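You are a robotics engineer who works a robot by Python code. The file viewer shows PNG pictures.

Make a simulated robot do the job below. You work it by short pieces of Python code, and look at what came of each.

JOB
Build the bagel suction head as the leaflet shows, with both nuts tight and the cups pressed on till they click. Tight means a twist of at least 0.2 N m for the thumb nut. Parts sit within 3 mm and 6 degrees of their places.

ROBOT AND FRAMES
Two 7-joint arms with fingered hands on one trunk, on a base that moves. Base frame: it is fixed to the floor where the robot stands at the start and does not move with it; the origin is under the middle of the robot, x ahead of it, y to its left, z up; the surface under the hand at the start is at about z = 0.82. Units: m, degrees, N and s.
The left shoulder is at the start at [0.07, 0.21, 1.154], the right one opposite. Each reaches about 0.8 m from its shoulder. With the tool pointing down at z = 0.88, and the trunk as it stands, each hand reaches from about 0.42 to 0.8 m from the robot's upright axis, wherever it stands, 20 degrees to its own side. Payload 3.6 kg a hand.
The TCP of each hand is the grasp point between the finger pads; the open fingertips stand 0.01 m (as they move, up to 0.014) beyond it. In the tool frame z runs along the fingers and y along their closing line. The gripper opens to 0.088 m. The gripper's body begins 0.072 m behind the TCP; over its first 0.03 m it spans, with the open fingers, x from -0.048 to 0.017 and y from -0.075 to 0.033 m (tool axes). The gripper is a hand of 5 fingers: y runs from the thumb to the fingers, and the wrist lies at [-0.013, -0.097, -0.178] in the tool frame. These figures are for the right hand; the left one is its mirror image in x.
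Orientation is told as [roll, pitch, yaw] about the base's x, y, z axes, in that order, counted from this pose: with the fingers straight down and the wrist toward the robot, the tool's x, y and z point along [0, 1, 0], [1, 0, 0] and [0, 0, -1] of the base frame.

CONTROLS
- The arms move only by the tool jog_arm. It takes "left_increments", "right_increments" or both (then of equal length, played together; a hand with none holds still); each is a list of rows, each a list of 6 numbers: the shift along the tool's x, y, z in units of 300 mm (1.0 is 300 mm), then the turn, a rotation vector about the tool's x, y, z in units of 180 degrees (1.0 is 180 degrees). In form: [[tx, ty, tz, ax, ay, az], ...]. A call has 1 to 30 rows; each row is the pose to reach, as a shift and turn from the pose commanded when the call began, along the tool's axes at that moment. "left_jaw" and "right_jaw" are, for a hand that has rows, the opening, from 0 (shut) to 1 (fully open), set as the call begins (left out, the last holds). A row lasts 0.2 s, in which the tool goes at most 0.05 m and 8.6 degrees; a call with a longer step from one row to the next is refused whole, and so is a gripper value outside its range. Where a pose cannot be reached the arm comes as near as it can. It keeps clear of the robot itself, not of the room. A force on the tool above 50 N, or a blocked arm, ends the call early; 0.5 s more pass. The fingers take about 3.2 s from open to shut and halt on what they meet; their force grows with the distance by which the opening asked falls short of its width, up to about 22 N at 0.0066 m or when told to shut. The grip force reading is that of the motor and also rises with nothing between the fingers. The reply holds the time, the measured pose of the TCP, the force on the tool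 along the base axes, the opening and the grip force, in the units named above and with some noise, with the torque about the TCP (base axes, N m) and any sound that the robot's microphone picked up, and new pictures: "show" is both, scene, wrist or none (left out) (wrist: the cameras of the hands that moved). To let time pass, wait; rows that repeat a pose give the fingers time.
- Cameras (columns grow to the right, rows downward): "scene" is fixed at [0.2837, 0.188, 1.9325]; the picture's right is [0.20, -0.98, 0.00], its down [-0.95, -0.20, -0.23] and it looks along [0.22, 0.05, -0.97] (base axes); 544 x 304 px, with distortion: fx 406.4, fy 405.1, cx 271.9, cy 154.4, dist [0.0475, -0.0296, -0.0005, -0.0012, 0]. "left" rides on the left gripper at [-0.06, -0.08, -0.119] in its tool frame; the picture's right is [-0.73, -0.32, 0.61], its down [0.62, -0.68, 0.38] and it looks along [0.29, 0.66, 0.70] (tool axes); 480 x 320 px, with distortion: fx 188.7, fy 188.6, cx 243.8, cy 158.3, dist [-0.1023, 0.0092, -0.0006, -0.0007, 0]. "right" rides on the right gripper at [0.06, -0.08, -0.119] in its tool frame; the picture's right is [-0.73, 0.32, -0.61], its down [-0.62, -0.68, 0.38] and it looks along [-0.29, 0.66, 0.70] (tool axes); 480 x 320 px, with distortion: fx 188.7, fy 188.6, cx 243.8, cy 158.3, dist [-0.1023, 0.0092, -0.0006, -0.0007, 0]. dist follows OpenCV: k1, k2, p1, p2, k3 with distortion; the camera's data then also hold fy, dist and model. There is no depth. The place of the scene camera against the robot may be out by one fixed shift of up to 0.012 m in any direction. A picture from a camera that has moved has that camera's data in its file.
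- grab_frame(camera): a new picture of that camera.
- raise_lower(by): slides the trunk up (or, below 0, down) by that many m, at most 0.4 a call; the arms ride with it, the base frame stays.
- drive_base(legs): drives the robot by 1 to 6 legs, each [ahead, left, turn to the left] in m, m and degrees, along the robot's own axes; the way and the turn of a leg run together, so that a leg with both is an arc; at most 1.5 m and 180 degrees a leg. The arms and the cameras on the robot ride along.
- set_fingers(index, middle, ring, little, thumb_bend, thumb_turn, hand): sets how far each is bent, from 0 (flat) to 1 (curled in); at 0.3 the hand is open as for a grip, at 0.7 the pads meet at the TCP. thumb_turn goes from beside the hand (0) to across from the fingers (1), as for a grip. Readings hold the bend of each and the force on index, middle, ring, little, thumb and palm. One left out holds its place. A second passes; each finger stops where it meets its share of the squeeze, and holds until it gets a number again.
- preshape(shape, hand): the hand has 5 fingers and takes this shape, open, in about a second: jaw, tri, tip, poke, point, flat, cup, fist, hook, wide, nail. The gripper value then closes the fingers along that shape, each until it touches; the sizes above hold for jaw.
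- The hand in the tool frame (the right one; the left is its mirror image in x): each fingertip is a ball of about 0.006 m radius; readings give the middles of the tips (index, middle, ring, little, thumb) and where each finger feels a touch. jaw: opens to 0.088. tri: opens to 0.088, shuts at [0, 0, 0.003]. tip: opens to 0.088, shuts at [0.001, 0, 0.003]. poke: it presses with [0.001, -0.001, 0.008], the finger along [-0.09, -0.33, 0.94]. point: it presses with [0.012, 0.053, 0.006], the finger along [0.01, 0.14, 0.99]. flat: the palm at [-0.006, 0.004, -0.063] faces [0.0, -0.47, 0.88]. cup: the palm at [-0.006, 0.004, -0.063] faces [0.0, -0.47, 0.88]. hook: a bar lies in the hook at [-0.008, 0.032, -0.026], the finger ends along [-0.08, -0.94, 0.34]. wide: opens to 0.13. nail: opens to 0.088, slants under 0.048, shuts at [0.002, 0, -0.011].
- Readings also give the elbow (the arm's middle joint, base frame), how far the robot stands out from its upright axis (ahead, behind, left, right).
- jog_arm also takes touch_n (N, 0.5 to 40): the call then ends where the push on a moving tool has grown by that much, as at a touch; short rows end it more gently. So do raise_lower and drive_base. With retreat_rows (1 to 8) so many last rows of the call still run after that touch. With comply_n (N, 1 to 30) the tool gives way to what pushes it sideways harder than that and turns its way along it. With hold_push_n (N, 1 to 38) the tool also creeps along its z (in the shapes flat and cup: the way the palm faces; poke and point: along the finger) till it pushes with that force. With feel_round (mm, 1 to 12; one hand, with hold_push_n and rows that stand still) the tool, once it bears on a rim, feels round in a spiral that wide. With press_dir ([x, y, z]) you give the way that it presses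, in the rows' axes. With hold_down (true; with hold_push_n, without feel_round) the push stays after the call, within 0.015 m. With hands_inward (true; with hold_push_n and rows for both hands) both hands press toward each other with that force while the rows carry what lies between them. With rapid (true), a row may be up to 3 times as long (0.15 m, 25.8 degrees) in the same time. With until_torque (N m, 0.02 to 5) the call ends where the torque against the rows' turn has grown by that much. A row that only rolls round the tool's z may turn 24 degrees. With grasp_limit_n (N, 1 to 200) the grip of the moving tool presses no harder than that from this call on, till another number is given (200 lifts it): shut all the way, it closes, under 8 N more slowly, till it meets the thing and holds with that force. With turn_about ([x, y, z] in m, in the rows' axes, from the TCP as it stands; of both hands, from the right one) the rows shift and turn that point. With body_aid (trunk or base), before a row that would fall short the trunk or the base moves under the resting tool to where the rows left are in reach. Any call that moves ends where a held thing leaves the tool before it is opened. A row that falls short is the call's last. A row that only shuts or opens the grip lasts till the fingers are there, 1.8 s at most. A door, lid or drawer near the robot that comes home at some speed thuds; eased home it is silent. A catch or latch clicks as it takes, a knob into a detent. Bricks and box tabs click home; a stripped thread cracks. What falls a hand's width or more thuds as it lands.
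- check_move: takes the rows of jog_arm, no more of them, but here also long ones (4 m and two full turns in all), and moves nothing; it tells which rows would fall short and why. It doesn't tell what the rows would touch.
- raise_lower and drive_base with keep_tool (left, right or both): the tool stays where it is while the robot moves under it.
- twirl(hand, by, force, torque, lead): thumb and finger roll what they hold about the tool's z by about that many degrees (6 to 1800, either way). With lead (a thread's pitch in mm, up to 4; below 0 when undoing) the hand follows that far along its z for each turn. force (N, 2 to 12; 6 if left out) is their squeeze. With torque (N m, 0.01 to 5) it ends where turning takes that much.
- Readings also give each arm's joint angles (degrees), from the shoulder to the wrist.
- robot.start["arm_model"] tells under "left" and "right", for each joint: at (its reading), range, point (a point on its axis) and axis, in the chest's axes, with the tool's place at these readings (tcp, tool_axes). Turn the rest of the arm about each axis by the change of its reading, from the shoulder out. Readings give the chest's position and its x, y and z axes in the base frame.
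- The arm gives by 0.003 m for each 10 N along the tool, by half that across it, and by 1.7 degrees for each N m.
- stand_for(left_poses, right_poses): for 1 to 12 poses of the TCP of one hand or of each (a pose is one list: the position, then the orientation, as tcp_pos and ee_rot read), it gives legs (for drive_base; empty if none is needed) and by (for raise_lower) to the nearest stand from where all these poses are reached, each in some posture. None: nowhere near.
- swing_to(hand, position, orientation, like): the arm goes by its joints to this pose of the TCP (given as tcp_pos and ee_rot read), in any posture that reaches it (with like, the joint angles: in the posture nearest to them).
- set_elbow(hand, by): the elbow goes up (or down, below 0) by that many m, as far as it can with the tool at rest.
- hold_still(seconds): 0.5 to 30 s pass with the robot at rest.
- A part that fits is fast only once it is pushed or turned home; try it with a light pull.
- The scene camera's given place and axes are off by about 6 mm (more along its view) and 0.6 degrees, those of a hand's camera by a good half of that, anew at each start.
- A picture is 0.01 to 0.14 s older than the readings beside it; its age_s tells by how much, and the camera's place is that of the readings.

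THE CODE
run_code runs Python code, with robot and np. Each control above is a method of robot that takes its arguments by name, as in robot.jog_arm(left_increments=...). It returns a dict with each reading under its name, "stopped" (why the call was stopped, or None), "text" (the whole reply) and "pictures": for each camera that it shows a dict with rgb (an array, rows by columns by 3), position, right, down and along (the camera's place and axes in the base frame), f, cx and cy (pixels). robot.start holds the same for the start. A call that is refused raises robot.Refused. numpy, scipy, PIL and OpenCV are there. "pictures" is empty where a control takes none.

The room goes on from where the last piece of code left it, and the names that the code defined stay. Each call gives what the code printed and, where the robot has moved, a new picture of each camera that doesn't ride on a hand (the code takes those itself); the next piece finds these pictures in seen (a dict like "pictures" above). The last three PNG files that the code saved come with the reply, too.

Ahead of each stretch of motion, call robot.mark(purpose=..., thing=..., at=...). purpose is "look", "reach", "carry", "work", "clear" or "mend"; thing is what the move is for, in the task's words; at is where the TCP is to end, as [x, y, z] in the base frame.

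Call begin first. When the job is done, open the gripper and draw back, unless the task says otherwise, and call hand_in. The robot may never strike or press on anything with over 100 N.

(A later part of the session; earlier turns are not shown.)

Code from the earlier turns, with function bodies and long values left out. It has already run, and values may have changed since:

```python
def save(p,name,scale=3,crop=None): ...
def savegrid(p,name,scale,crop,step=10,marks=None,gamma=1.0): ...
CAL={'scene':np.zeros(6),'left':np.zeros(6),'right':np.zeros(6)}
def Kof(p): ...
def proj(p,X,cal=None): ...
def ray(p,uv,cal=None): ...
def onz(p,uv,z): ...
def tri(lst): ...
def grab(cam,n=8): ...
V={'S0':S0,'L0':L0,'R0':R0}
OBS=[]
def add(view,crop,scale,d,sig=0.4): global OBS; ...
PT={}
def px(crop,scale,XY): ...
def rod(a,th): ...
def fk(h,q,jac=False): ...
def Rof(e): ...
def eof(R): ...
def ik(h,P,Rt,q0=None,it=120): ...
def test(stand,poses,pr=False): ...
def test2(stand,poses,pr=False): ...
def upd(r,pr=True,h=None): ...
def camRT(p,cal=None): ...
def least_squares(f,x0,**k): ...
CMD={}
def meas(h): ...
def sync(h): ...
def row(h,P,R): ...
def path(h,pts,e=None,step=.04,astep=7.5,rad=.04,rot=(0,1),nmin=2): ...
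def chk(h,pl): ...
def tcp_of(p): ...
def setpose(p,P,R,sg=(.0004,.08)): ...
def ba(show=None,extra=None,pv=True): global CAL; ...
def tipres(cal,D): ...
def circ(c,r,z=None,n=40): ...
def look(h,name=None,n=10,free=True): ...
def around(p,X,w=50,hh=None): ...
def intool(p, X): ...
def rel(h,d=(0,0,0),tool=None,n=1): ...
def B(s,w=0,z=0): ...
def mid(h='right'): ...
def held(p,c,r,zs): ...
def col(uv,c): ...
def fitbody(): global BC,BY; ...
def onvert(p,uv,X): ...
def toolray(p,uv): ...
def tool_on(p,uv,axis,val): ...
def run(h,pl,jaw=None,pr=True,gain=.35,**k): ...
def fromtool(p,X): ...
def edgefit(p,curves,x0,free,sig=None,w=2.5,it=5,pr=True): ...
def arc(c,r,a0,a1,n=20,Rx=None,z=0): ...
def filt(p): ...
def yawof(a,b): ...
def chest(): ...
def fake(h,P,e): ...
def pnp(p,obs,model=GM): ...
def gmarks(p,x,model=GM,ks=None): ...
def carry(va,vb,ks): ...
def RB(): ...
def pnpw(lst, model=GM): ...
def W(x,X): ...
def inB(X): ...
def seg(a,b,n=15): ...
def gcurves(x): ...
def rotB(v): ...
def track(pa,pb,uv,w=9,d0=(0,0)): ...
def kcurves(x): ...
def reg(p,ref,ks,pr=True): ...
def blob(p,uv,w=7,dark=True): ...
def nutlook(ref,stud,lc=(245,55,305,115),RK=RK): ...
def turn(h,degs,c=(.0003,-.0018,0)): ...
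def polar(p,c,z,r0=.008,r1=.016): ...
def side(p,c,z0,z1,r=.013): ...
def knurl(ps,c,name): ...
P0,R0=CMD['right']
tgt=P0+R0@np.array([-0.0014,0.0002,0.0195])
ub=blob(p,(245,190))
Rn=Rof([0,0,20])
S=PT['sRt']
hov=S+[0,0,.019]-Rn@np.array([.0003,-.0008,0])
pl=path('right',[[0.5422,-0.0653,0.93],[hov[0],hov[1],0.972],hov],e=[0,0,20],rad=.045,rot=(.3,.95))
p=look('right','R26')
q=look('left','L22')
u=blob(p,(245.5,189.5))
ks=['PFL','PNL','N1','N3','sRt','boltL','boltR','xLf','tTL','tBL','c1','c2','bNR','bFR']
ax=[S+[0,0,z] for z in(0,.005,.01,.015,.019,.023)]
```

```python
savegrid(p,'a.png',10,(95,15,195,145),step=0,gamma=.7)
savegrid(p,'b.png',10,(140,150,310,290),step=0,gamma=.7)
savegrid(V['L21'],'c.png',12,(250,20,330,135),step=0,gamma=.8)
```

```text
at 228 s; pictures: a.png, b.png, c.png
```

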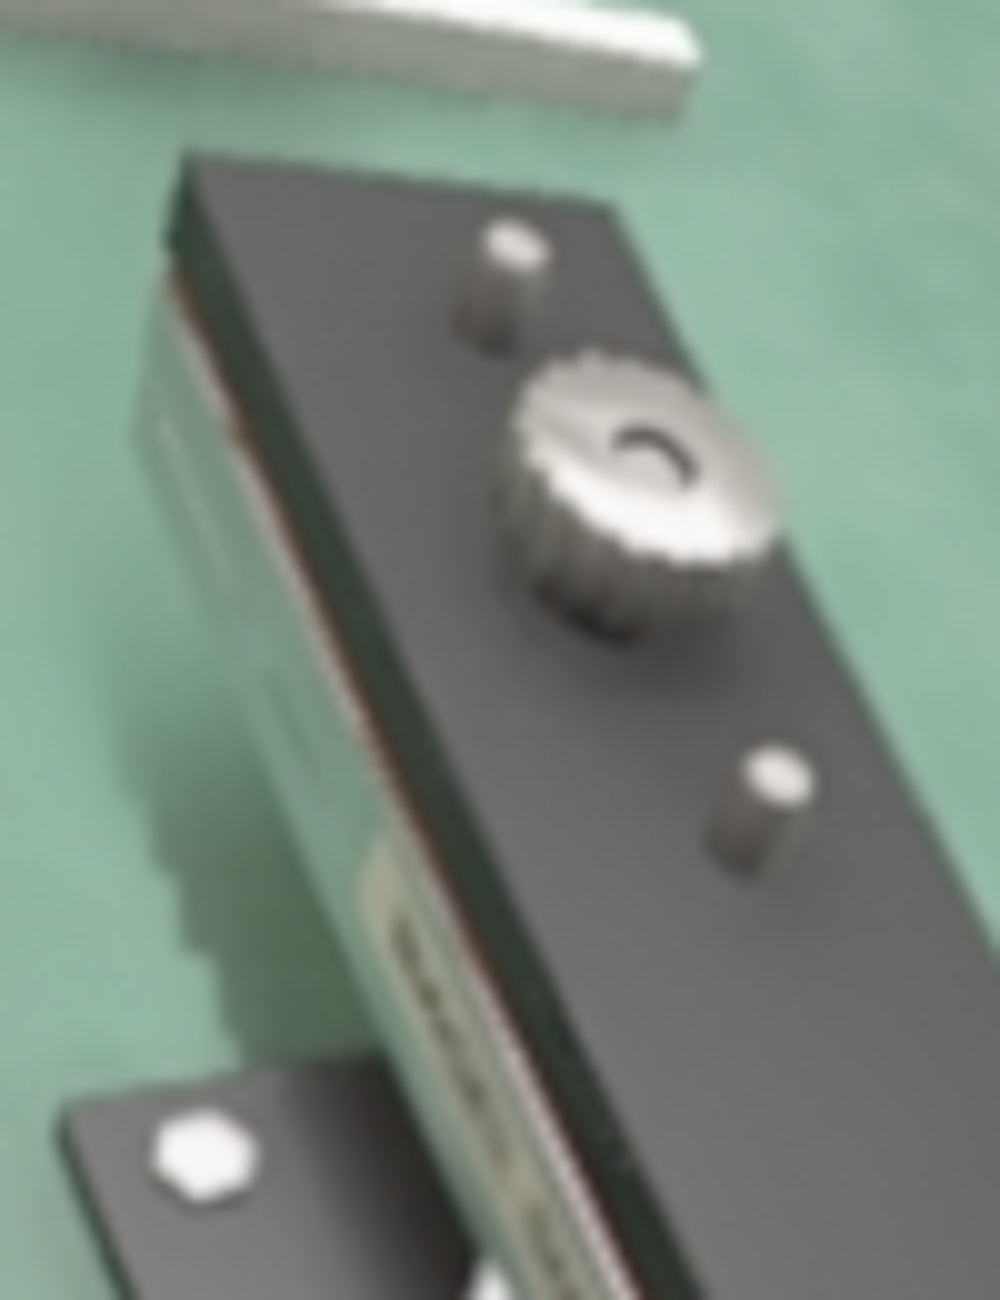

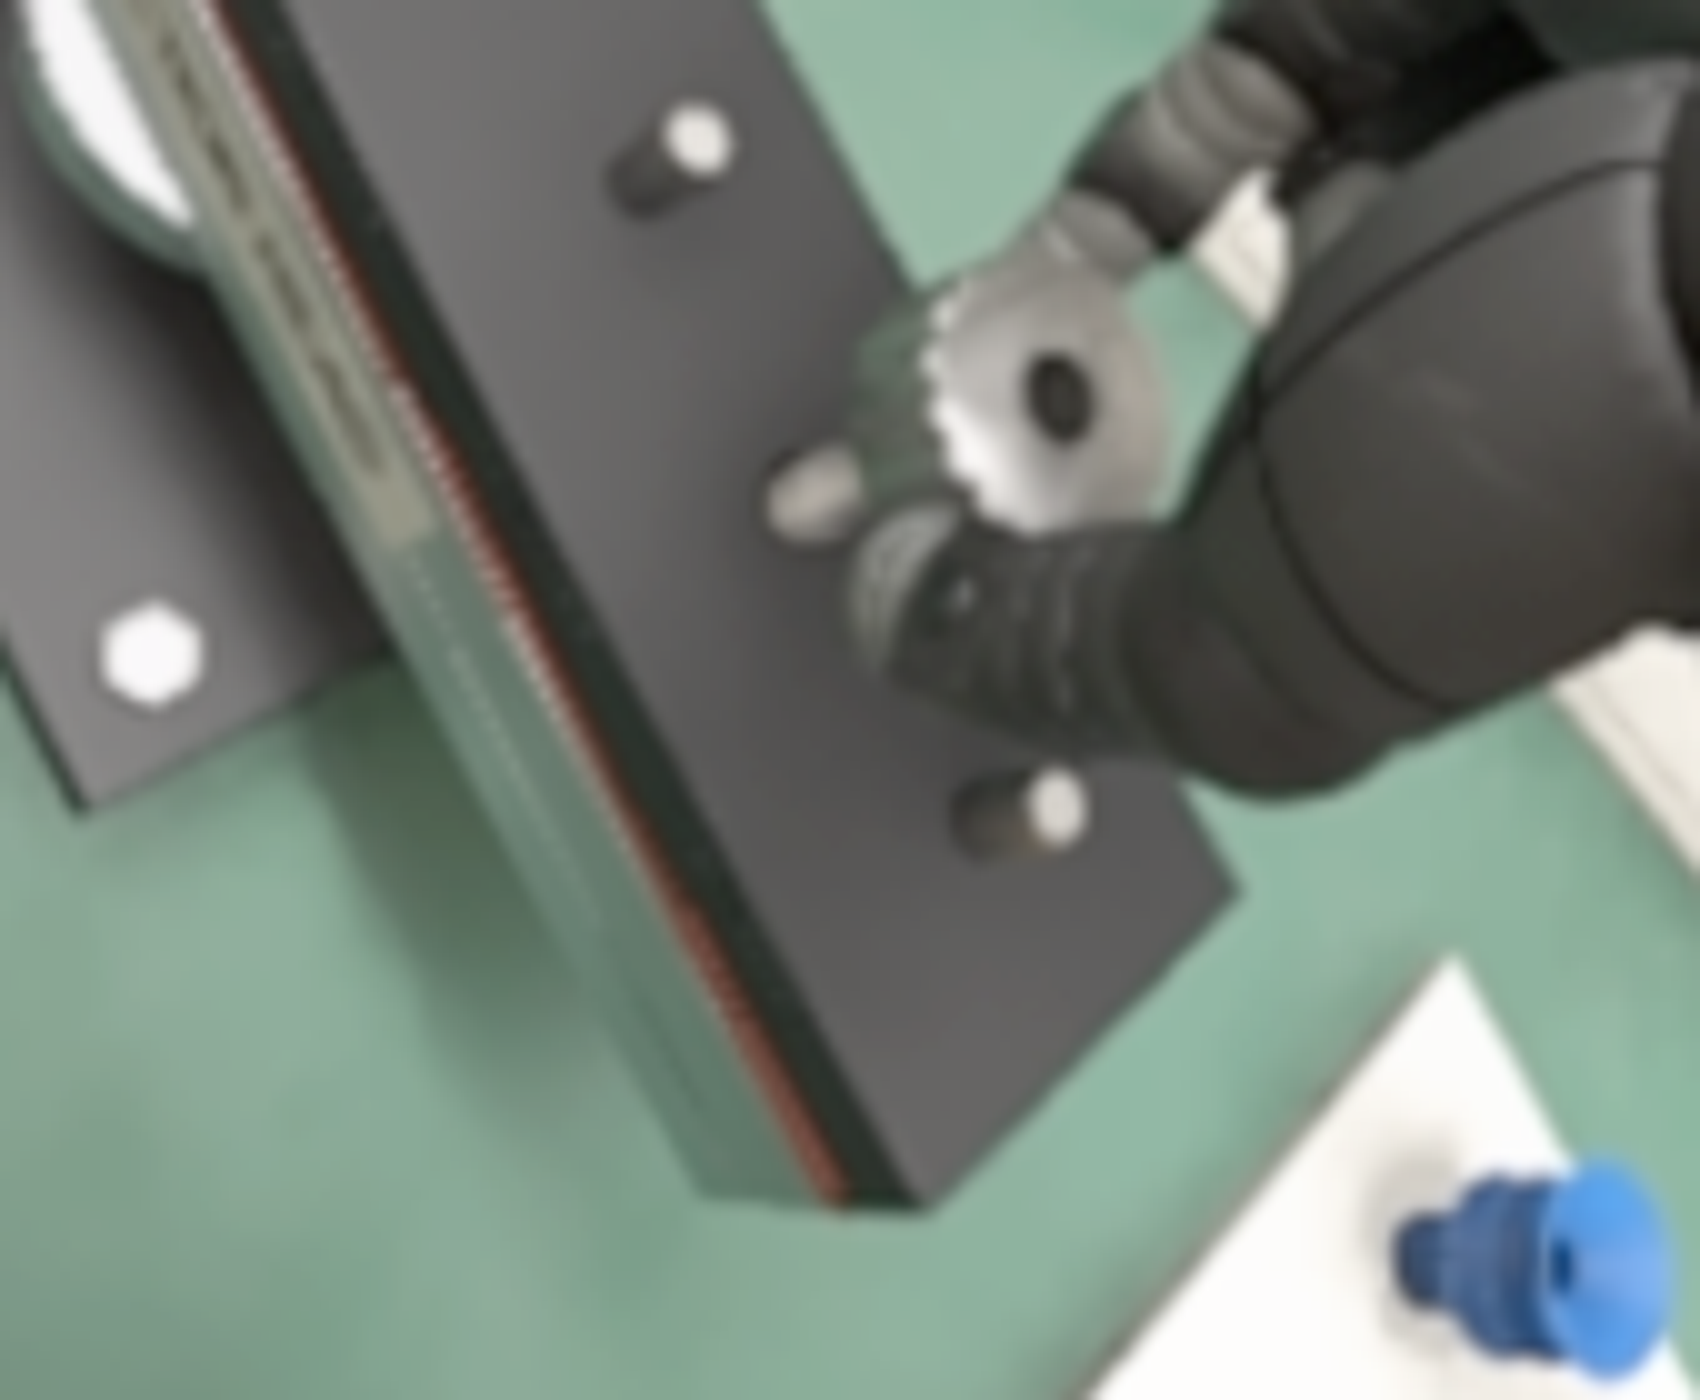

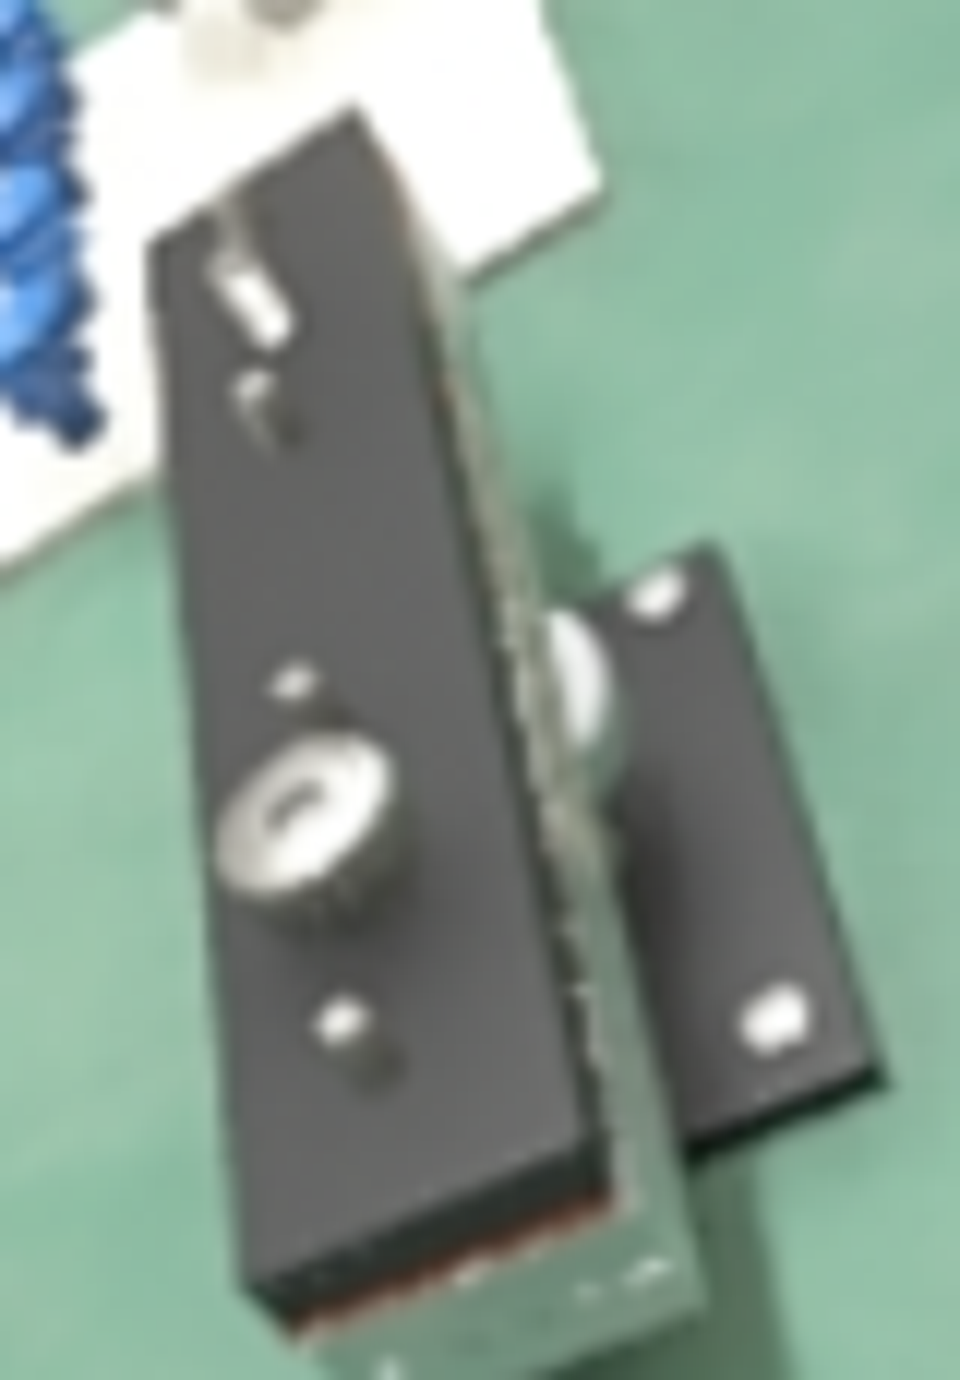

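```python
V['R26']['sg']=(.001,.15);V['L21']['sg']=(.001,.15)
add('R26',(95,15,195,145),10,{'PNL':(186,153),'PFL':(614,205),'N1':(517,245),'N2':(779,776),'boltL':(205,1156),'nL':(655,460)},.3)
add('R26',(140,150,310,290),10,{'N3':(698,139),'N4':(1057,807),'boltR':(152,654),'tTL':(1456,950),'PFR':(1245,890),'PNR':(925,1217)},.3)
add('L21',(250,20,330,135),12,{'N1':(342,1020),'N2':(293,682),'N3':(254,385),'N4':(226,218),'boltL':(775,1017),'boltR':(657,594),'PNR':(355,102),'PFR':(146,246),'PFL':(243,1290),'nL':(299,805)},.4)
PT['N2']=B(.04,0,.028);PT['N4']=B(-.11,0,.028);PT['nL']=PT['sLt']+[0,0,.003];PT['PFR']=PT['bFR']+[0,0,.016];PT['PNR']=PT['bNR']+[0,0,.016]
ba(show=['N1','N2','N3','N4','sRt','sLt','nL','PFR','PNR','PFL','PNL','boltL','boltR'],pv=False)
print(CAL['R26'])
for k in ['N1','N2','N3','N4','sRt','sLt','nL']:print(k,inB(PT[k]))
S=PT['sRt'];print('stud in tool',intool(p,S),'hole',tool_on(p,[u],2,-.004))
reg(q,'L21',['N1','N2','boltL','boltR','PFL','nL'])
ax=[S+[0,0,z] for z in(-.0155,-.01,-.005,0,.005,.01,.015,.019,.0235)]
savegrid(p,'a.png',12,(195,150,285,240),step=0,marks=proj(p,ax),gamma=.7)
savegrid(q,'b.png',16,(235,0,305,70),step=0,marks=proj(q,ax),gamma=.8)
```

```text
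N1 [0.6137 0.422  0.9215] sd [0.5 0.4 0.7] L19[0. 0.] R22[-0.1 -0. ] R23[-0. -0.] R24[0.1 0. ] R26[-0.   0.2] L21[-0.   0.2]
N2 [0.6024 0.3533 0.9215] sd [0.5 0.5 0.7] L19[0.1 0. ] R26[0.1 0.1] L21[0.3 0.4]
N3 [0.5897 0.2746 0.9214] sd [0.5 0.5 0.7] L19[ 0.2 -0.1] R22[0. 0.] R24[-0.1 -0. ] R26[0.1 0.1] L21[-0.   0.6]
N4 [0.5789 0.2054 0.9211] sd [0.6 0.6 0.7] R26[ 0.1 -0.3] L21[-0.4 -2.2]
PFL [0.642  0.4423 0.909 ] sd [0.5 0.4 0.7] L19[0.1 0.2] R22[ 0.3 -0. ] L20[0.  0.3] R23[-0.2  0.2] R24[0.2 0.3] R26[-0.1 -0.3] L21[-0.1 -0.2]
PFR [0.599  0.1773 0.9091] sd [0.7 0.7 0.8] R26[-0.1  0.1] L21[-0.4  0.4]
PNL [0.5935 0.4501 0.909 ] sd [0.5 0.4 0.7] L19[-0.4 -0. ] R22[-0.1  0. ] R23[ 0.1 -0.2] R24[-0.2 -0. ] R26[-0.2  0.1]
PNR [0.55   0.1851 0.909 ] sd [0.5 0.6 0.7] L19[ 0.1 -0.5] R26[ 0.1 -0.1] L21[0.2 0.2]
boltL [0.5683 0.376  0.8311] sd [0.4 0.4 0.7] L0[0.  0.1] R1[0.1 0.2] L1[0.  0.1] S0[0.2 0.2] R5[-0.1  0.2] L2[0.3 0.1] R8[0. 0.] L9[-0.1  0.1] L10[ 0.1 -0.3] L11[-0.1 -0.2] L15[-0.1  0. ] L19[ 0. -0.] R22[-0.1 -0.1] L20[-0.1 -0.1] R23[-0.2 -0. ] R24[ 0. -0.] R26[ 0.1 -0.1] L21[0.1 0.3]
boltR [0.5497 0.2637 0.831 ] sd [0.4 0.4 0.7] L0[ 0.2 -0. ] S0[-0.1 -0.1] R1[-0.  0.] R2[0.3 0. ] R10[-0.   0.1] L9[0.  0.1] R11[-0.   0.1] L10[-0.2  0.2] R12[-0.  0.] L11[-0.2  0.3] R13[0. 0.] L15[ 0.1 -0.1] R16[-0. -0.] L19[ 0.1 -0.1] R22[ 0.2 -0.1] R23[ 0.2 -0. ] R26[0.  0.1] L21[0.  0.2]
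nL [0.607  0.3868 0.928 ] sd [0.6 0.6 0.8] R26[ 0. -0.] L21[0.1 0. ]
sLt [0.6083 0.3878 0.9253] sd [0.5 0.4 0.7] R1[-0.3  0.1] L1[ 0.2 -0.2] R8[-0.1 -0.3] L10[ 0.3 -0.5] L19[0.2 0.3] L20[ 0.2 -0.1]
sRt [0.5836 0.2395 0.9253] sd [0.4 0.4 0.7] R1[-0.  -0.3] R8[0.2 0.4] R9[ 0.1 -0.1] R10[ 0.3 -0.2] L11[-0.1  0.2] R22[-0.2  0.1]
scene [ 1.8 -1.6 18. ] [-0.19  0.25 -0.17] sd [2.9 4.  1.3] [0.21 0.14 0.06]
left [-0.1 -3.8 -3.1] [ 0.17 -0.09 -0.78] sd [0.5 0.4 0.7] [0.08 0.08 0.07]
right [-2.2  0.8 -5.2] [-0.23  0.01  0.24] sd [0.5 0.4 0.7] [0.08 0.08 0.06]
[ 0.0009  0.0005 -0.     -0.0006  0.0002  0.0028]
N1 [ 0.1096 -0.0003 -0.0279]
N2 [ 0.04   -0.0001 -0.0279]
N3 [-0.0398  0.0003 -0.0279]
N4 [-0.1098  0.0011 -0.0275]
sRt [-0.0754  0.0001 -0.0317]
sLt [ 0.075   0.     -0.0317]
nL [ 0.0737 -0.0012 -0.0344]
stud in tool [ 0.0008 -0.0014  0.0189] hole [ 0.0003 -0.0006 -0.004 ]
reg 6 [ 0.0001  0.0006  0.0001 -0.0016 -0.     -0.0006] rms 0.072
at 228 s; pictures: a.png, b.png
```

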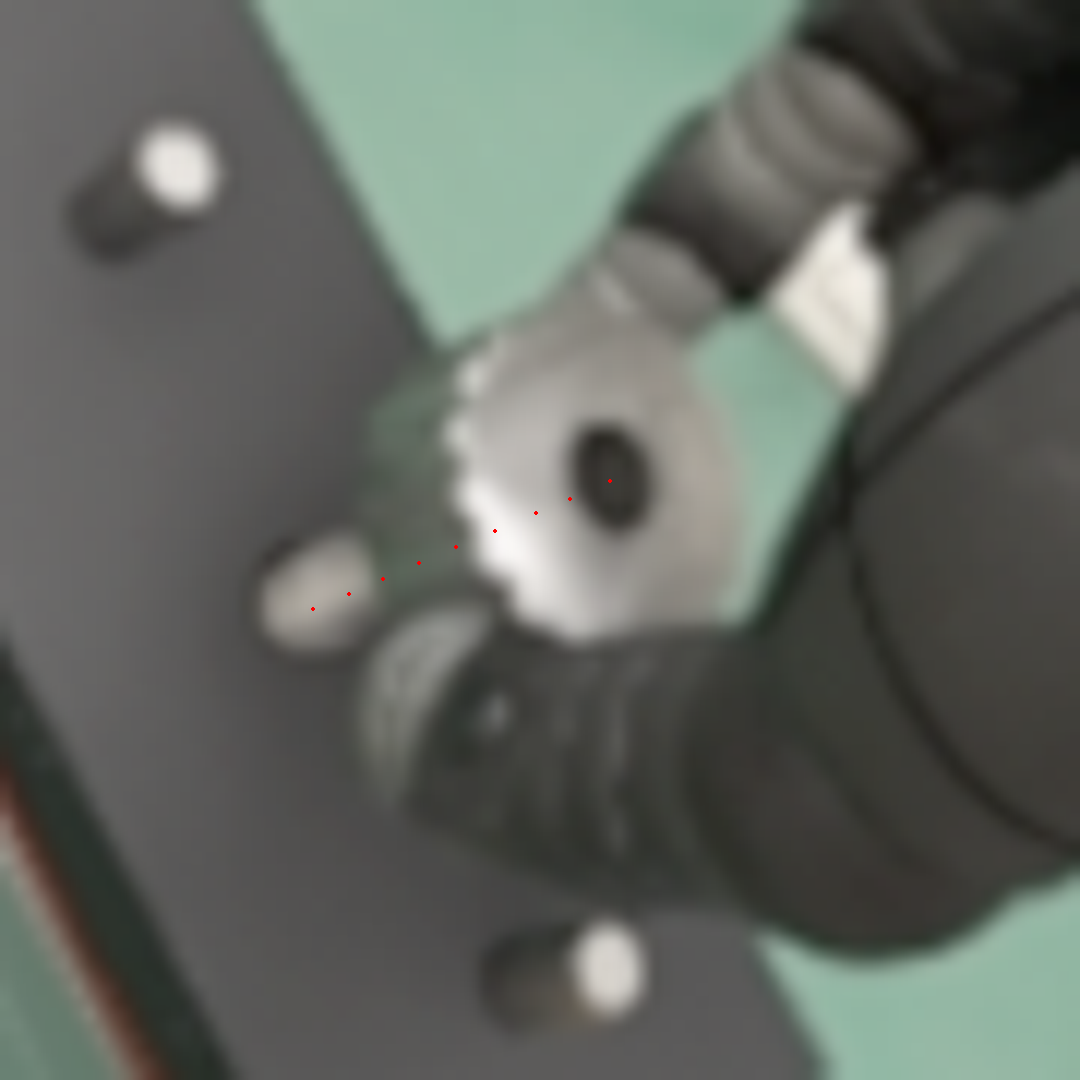

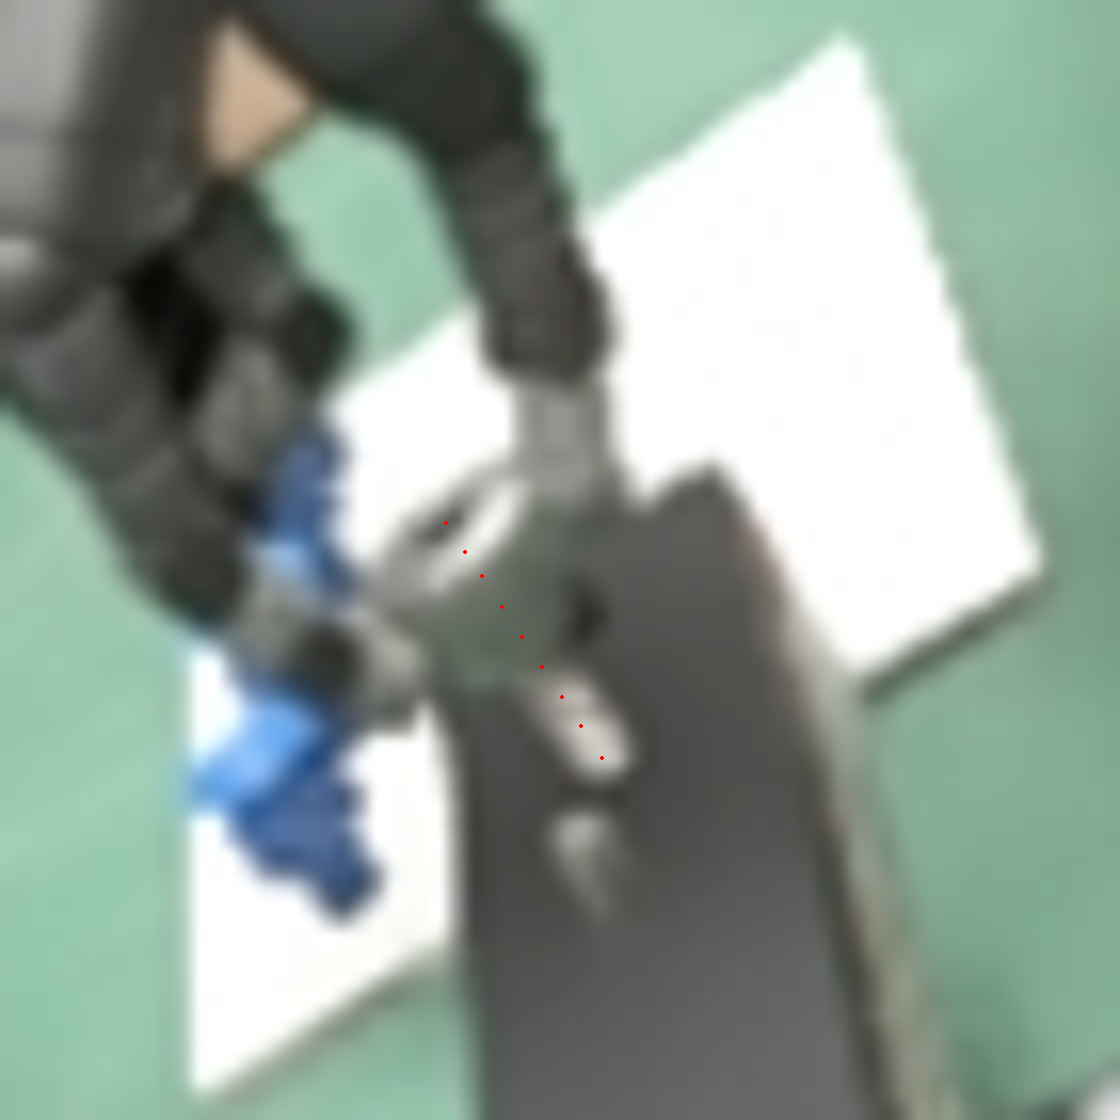

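```python
OBS=[o for o in OBS if not(o[0]=='L21' and o[1] in('N4',))]
PT['N4']=B(-.11,0,.0279)
P0,R0=CMD['right'];P1=P0+R0@np.array([.0002,-.0002,0])
pl=[(np.r_[P1[:2],z],R0) for z in np.arange(P0[2]-.002,.9255,-.0018)]
r=run('right',pl,touch_n=3)
RK2=['PFL','PNL','N1','N2','N3','boltL','boltR','PNR','nL'];LK2=['N1','N2','boltL','boltR','PFL','nL']
def nutlook2():
    p=look('right',free=False);reg(p,'R26',RK2);q=look('left');reg(q,'L21',LK2);S=PT['sRt']
    u_=blob(p,u);print('hole px',u_,'stud',intool(p,S),'hole on stud axis',(onvert(p,[u_],S)[0]-S)*1000)
    ax=[S+[0,0,z] for z in(-.0162,0,.0028,.0075)]
    savegrid(p,'a.png',12,(195,150,285,240),step=0,marks=proj(p,ax),gamma=.7)
    savegrid(q,'b.png',16,(235,5,305,75),step=0,marks=proj(q,ax),gamma=.8)
    return p,q
p,q=nutlook2()
```

```text
t 231.1 stopped: stopped in row 10 (right hand): the force on the tool changed by as much as was asked; the commanded pose now lies on the row's line, as far along as the tool got | right joints allow a turn about the tool's z of: [130.0, -30.0] ; stopped in row 10 (right hand): the force on the tool changed by as much as was asked; the commanded pose now lies on the row's line, as far along as the tool got
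  right [0.5848, 0.2386, 0.928] [-0.1, -0.1, 20.0] F [-1.3, 0.5, -0.5] T [-0.04, -0.02, 0.03] w 0.0216 gf 9.8 ff [9.1, 0.0, 0.1, 0.0, 10.1, 0.1] q [99.8, 37.3, -110.0, 120.5, -126.1, 54.9, -111.7]
   touch [[0.0002, 0.0123, 0.0028], None, None, None, [0.0012, -0.0148, 0.0018]]
reg 7 [-0.0001  0.0003  0.0008  0.0004  0.0005  0.002 ] rms 0.066
reg 6 [ 0.0002  0.0006  0.     -0.0015  0.0004 -0.0007] rms 0.072
hole px [244.7202 189.0901] stud [ 0.0008 -0.0008  0.0035] hole on stud axis [0.0566 0.1972 7.1919]
at 231 s; pictures: scene, a.png, b.png
```

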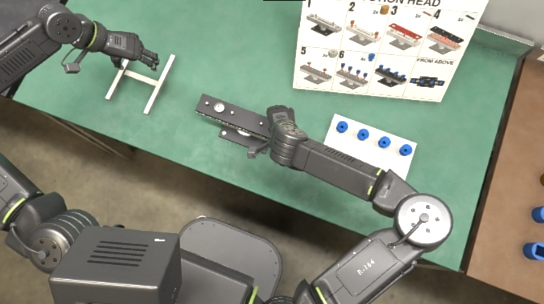

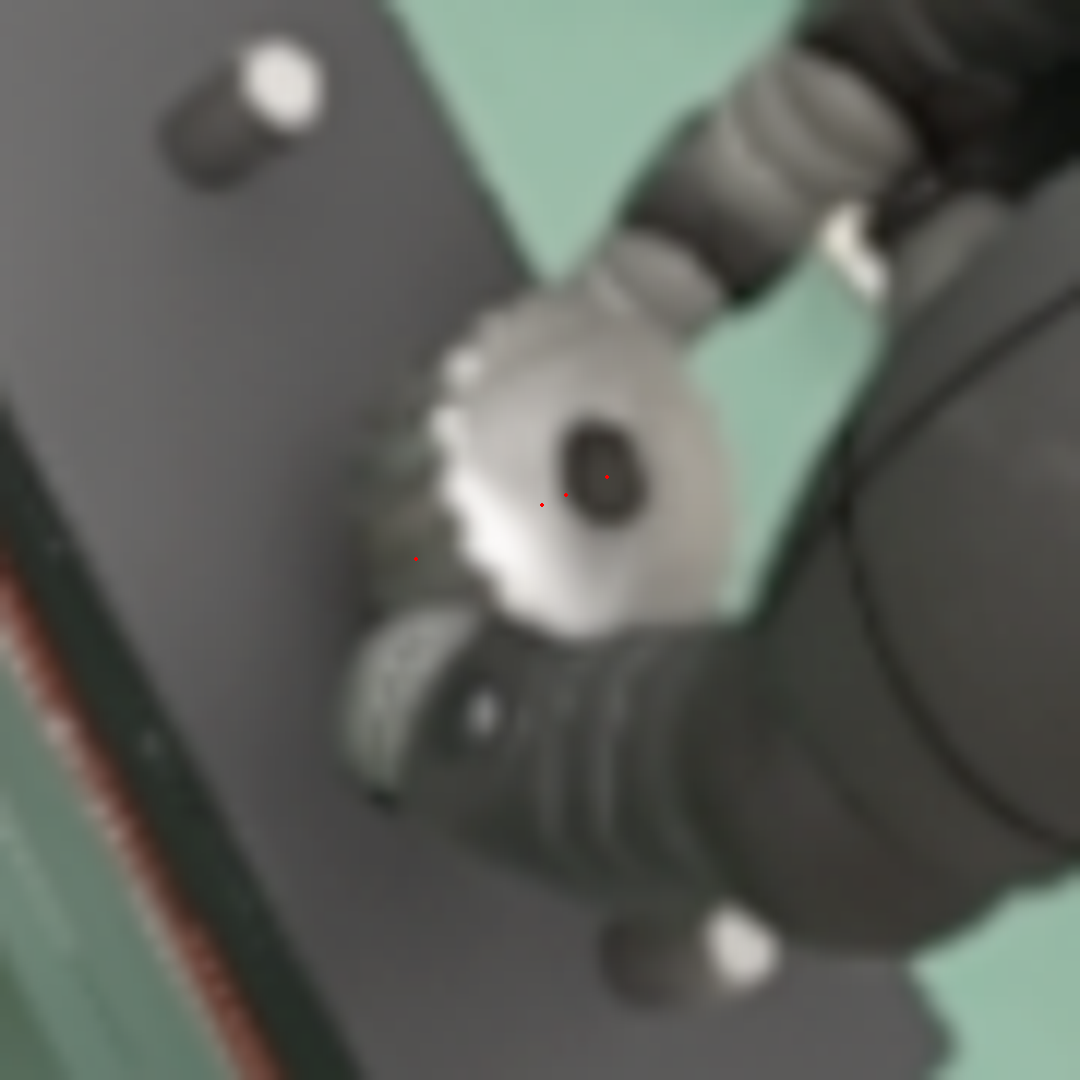

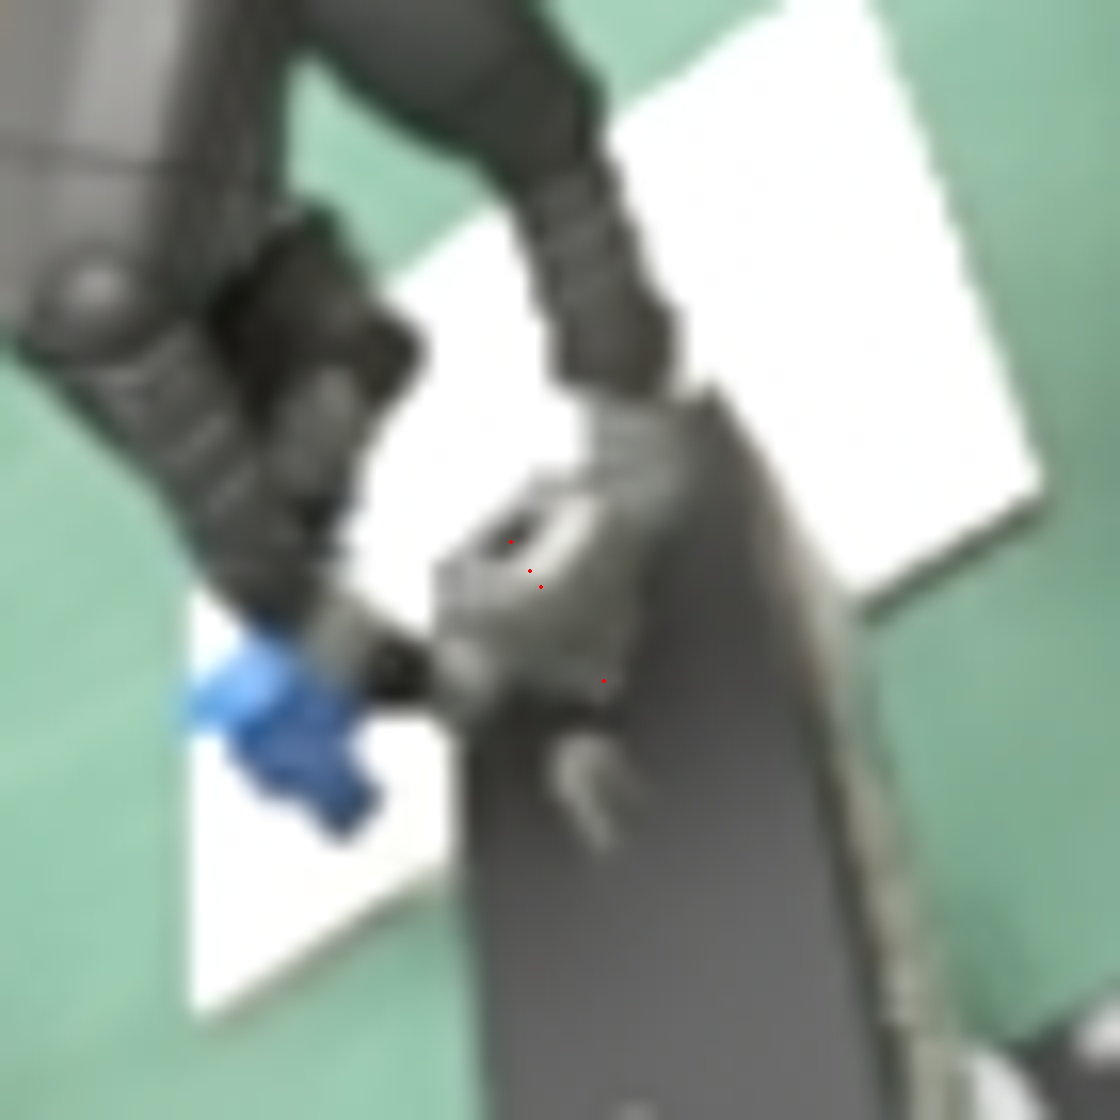

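```python
robot.mark(purpose='work',thing='second thumb nut',at=[0.5846,0.2387,0.9247])
Rc=CMD['right'][1]
r=upd(robot.twirl(hand='right',by=1000,force=6,lead=1.2),h='right')
CMD['right']=(meas('right')[0],Rc)
p,q=nutlook2()
```

```text
t 284.6 stopped: None | fingers rolled: 999.0 ; strokes: 27
  right [0.5848, 0.2393, 0.9241] [-0.1, -0.1, 20.0] F [0.0, 0.1, -0.1] T [-0.01, -0.01, -0.03] w 0.0309 gf 0.0 ff [0.0, 0.0, 0.0, 0.0, 0.0, 0.0] q [99.3, 37.2, -110.1, 120.4, -126.8, 54.7, -111.5]
reg 6 [ 0.0004 -0.0006  0.0008 -0.0005  0.0002  0.0027] rms 0.072
reg 6 [ 0.0001  0.0006  0.0001 -0.0018 -0.0001 -0.0006] rms 0.07800000000000001
hole px [244.8023 188.9699] stud [ 0.0013 -0.0012 -0.0002] hole on stud axis [0.0408 0.1428 4.4099]
at 285 s; pictures: scene, a.png, b.png
```

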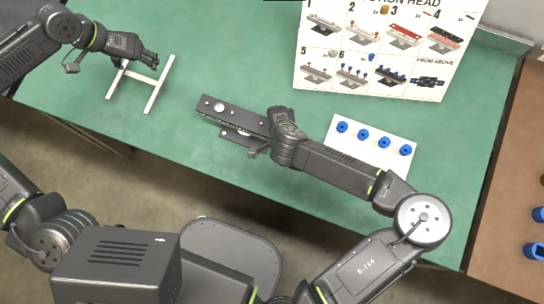

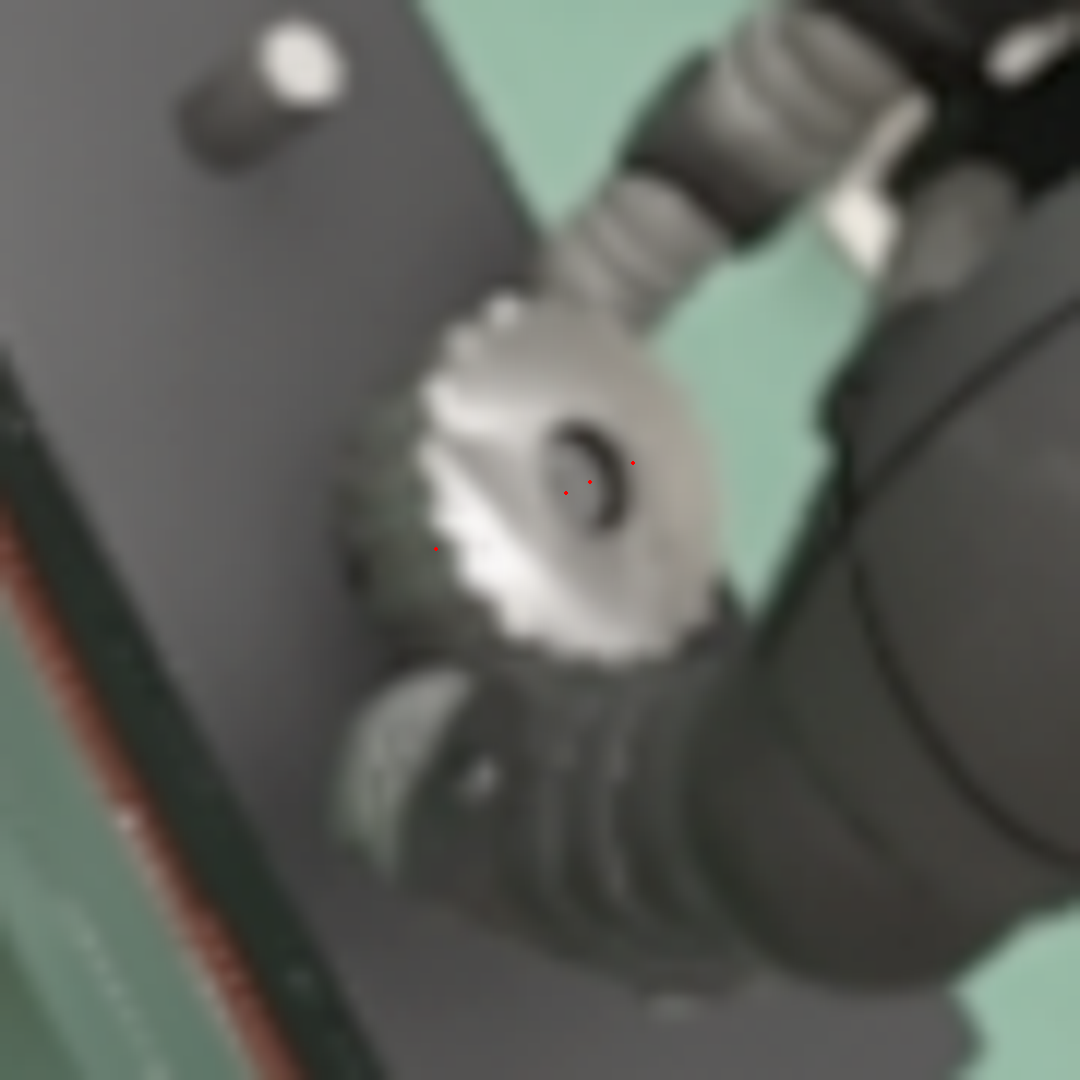

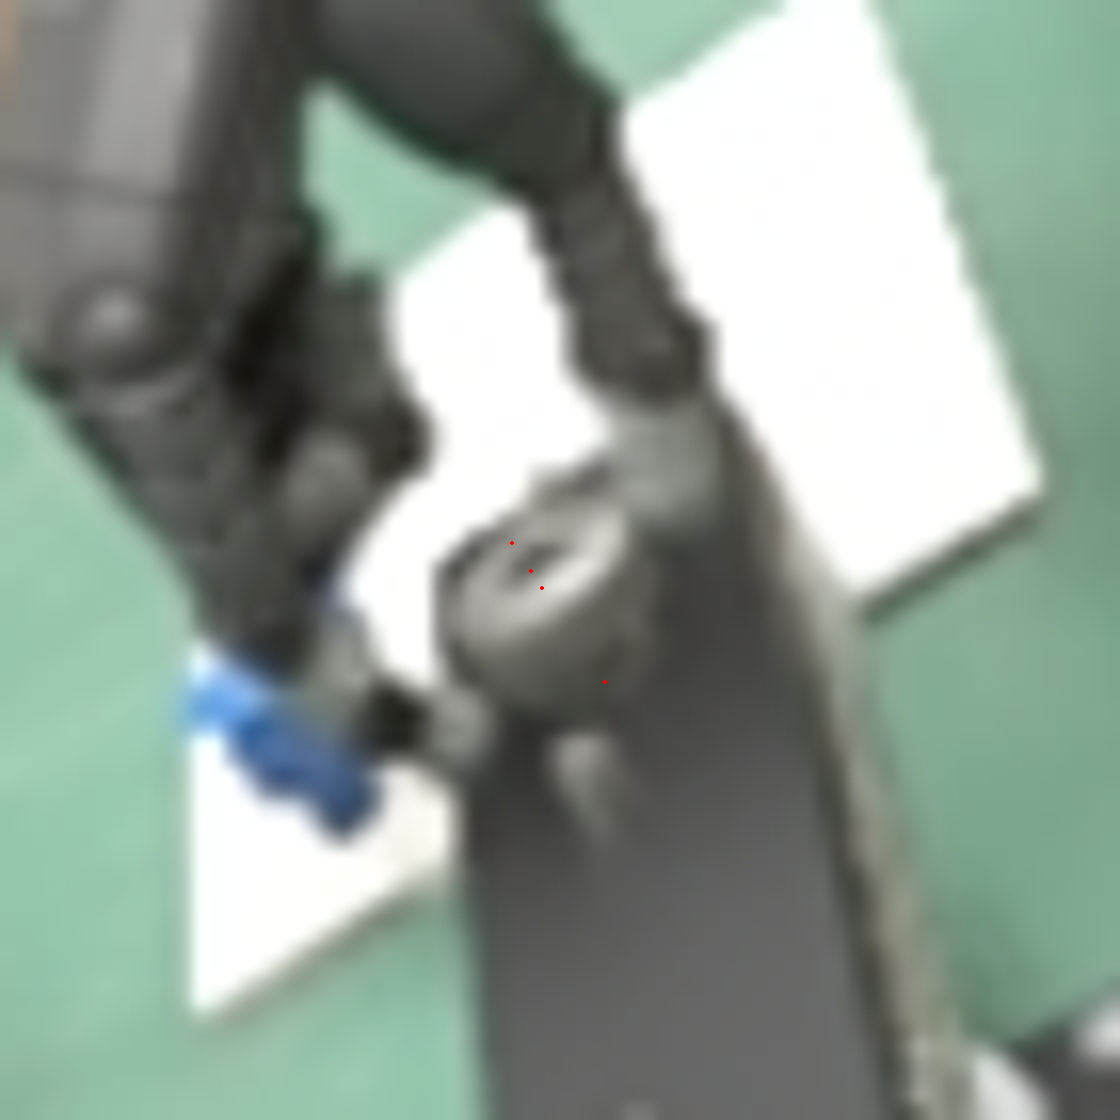

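```python
pA=p
for pp,S in((V['R24'],PT['sLt']),(V['R26'],PT['sLt']),(pA,PT['sRt'])):
    x,E=edgefit(pp,lambda x:[circ(x[:3],x[3],n=60)],np.r_[S[:2],S[2]+.0028,.0128],[2,3],w=1.5)
    print((x[2]-S[2])*1000)
S=PT['sLt'];c=proj(V['R24'],S)[0].astype(int)
savegrid(V['R24'],'a.png',14,(c[0]-35,c[1]-35,c[0]+35,c[1]+35),step=0,marks=np.vstack([proj(V['R24'],circ(S+[0,0,.0028],.0128)),proj(V['R24'],circ(S+[0,0,.0028],.0037,n=16))]),gamma=.7)
S=PT['sRt'];c=proj(pA,S)[0].astype(int)
savegrid(pA,'b.png',14,(c[0]-35,c[1]-35,c[0]+35,c[1]+35),step=0,marks=np.vstack([proj(pA,circ(S+[0,0,.0028],.0128)),proj(pA,circ(S+[0,0,.0028],.0037,n=16))]),gamma=.7)
```

```text
fit [0.6083 0.3878 0.9265 0.0132] rms px 0.29
1.2468903858977587
fit [0.6083 0.3878 0.9268 0.0134] rms px 0.2
1.5301491527140998
fit [0.5836 0.2395 0.9277 0.0129] rms px 0.33
2.3258220942400376
at 285 s; pictures: a.png, b.png
```

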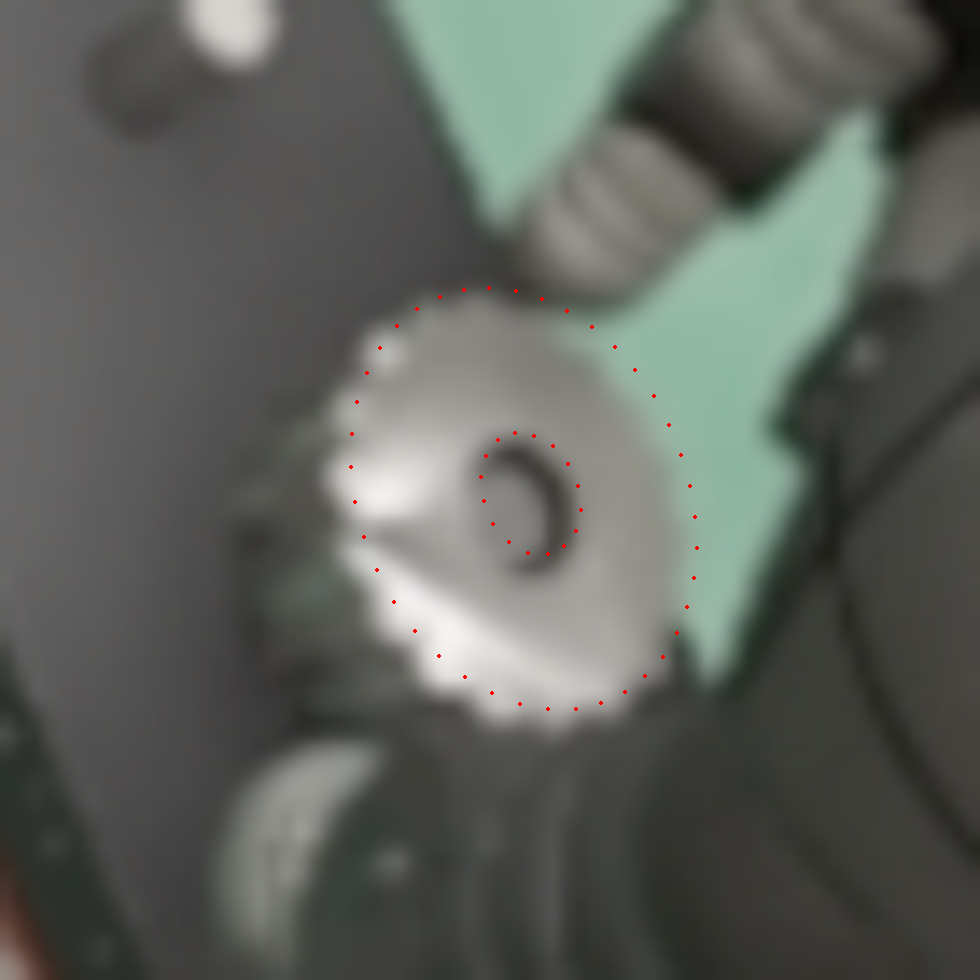

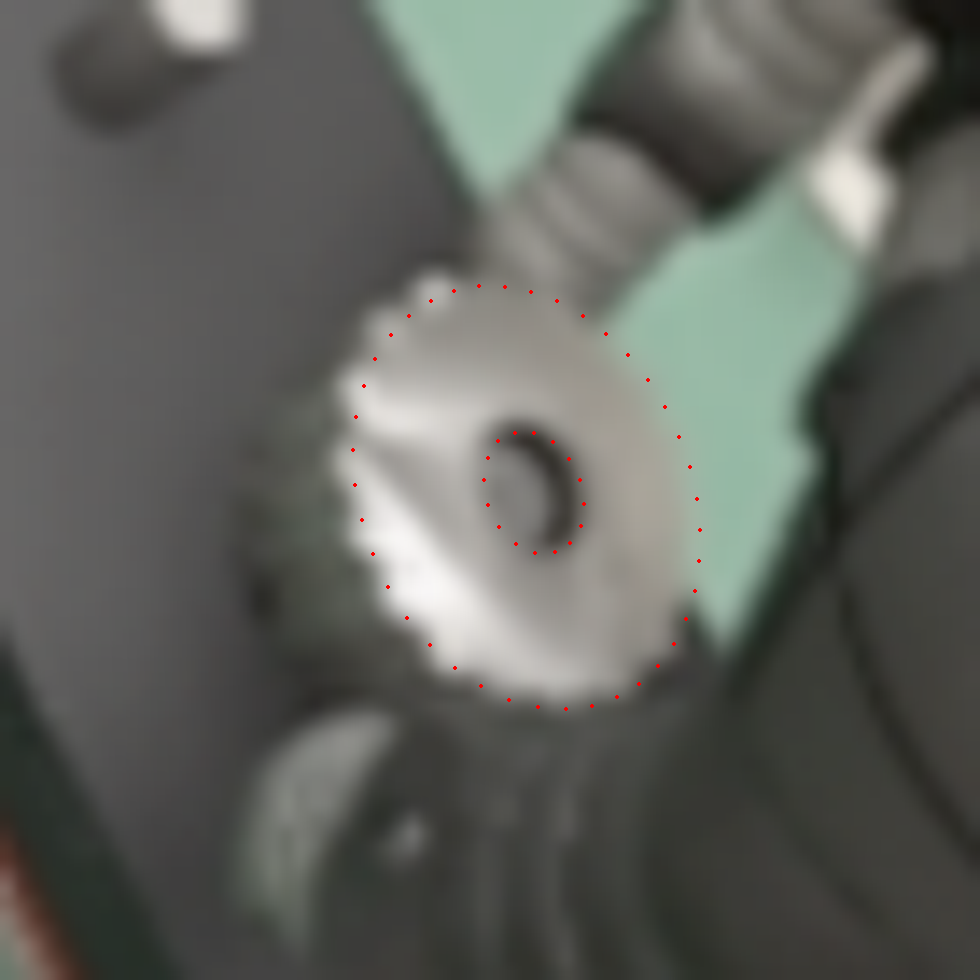

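```python
from scipy.ndimage import map_coordinates
for pp,S,dz in((V['R24'],PT['sLt'],.0022),(pA,PT['sRt'],.0028)):
    g=pp['rgbf'].mean(2);c=proj(pp,S+[0,0,dz])[0]
    Y,X=np.mgrid[0:320,0:480];d=np.hypot(X-c[0],Y-c[1])
    d_=proj(pp,S+[0,0,dz+.001])[0]-c;sc=np.linalg.norm(d_);d_/=sc
    s=np.arange(-5,8,.5);n_=np.array([-d_[1],d_[0]])
    prof=np.mean([map_coordinates(g,[c[1]+s*d_[1]+o*n_[1],c[0]+s*d_[0]+o*n_[0]],order=3) for o in(-1,-.5,0,.5,1)],0)
    print(sc,prof.round(0))
```

```text
0.8020891134675754 [135. 129. 120. 113. 107. 103. 102. 101. 100.  95.  86.  72.  54.  38.  35.  47.  69.  90. 104. 110. 111. 111. 112. 112. 111. 111.]
0.8073254068744841 [143. 137. 125. 111. 100.  94.  93.  94.  95.  93.  86.  72.  53.  36.  30.  38.  57.  79.  98. 111. 119. 124. 127. 129. 130. 130.]
at 285 s; pictures: none, as the robot has not moved
```

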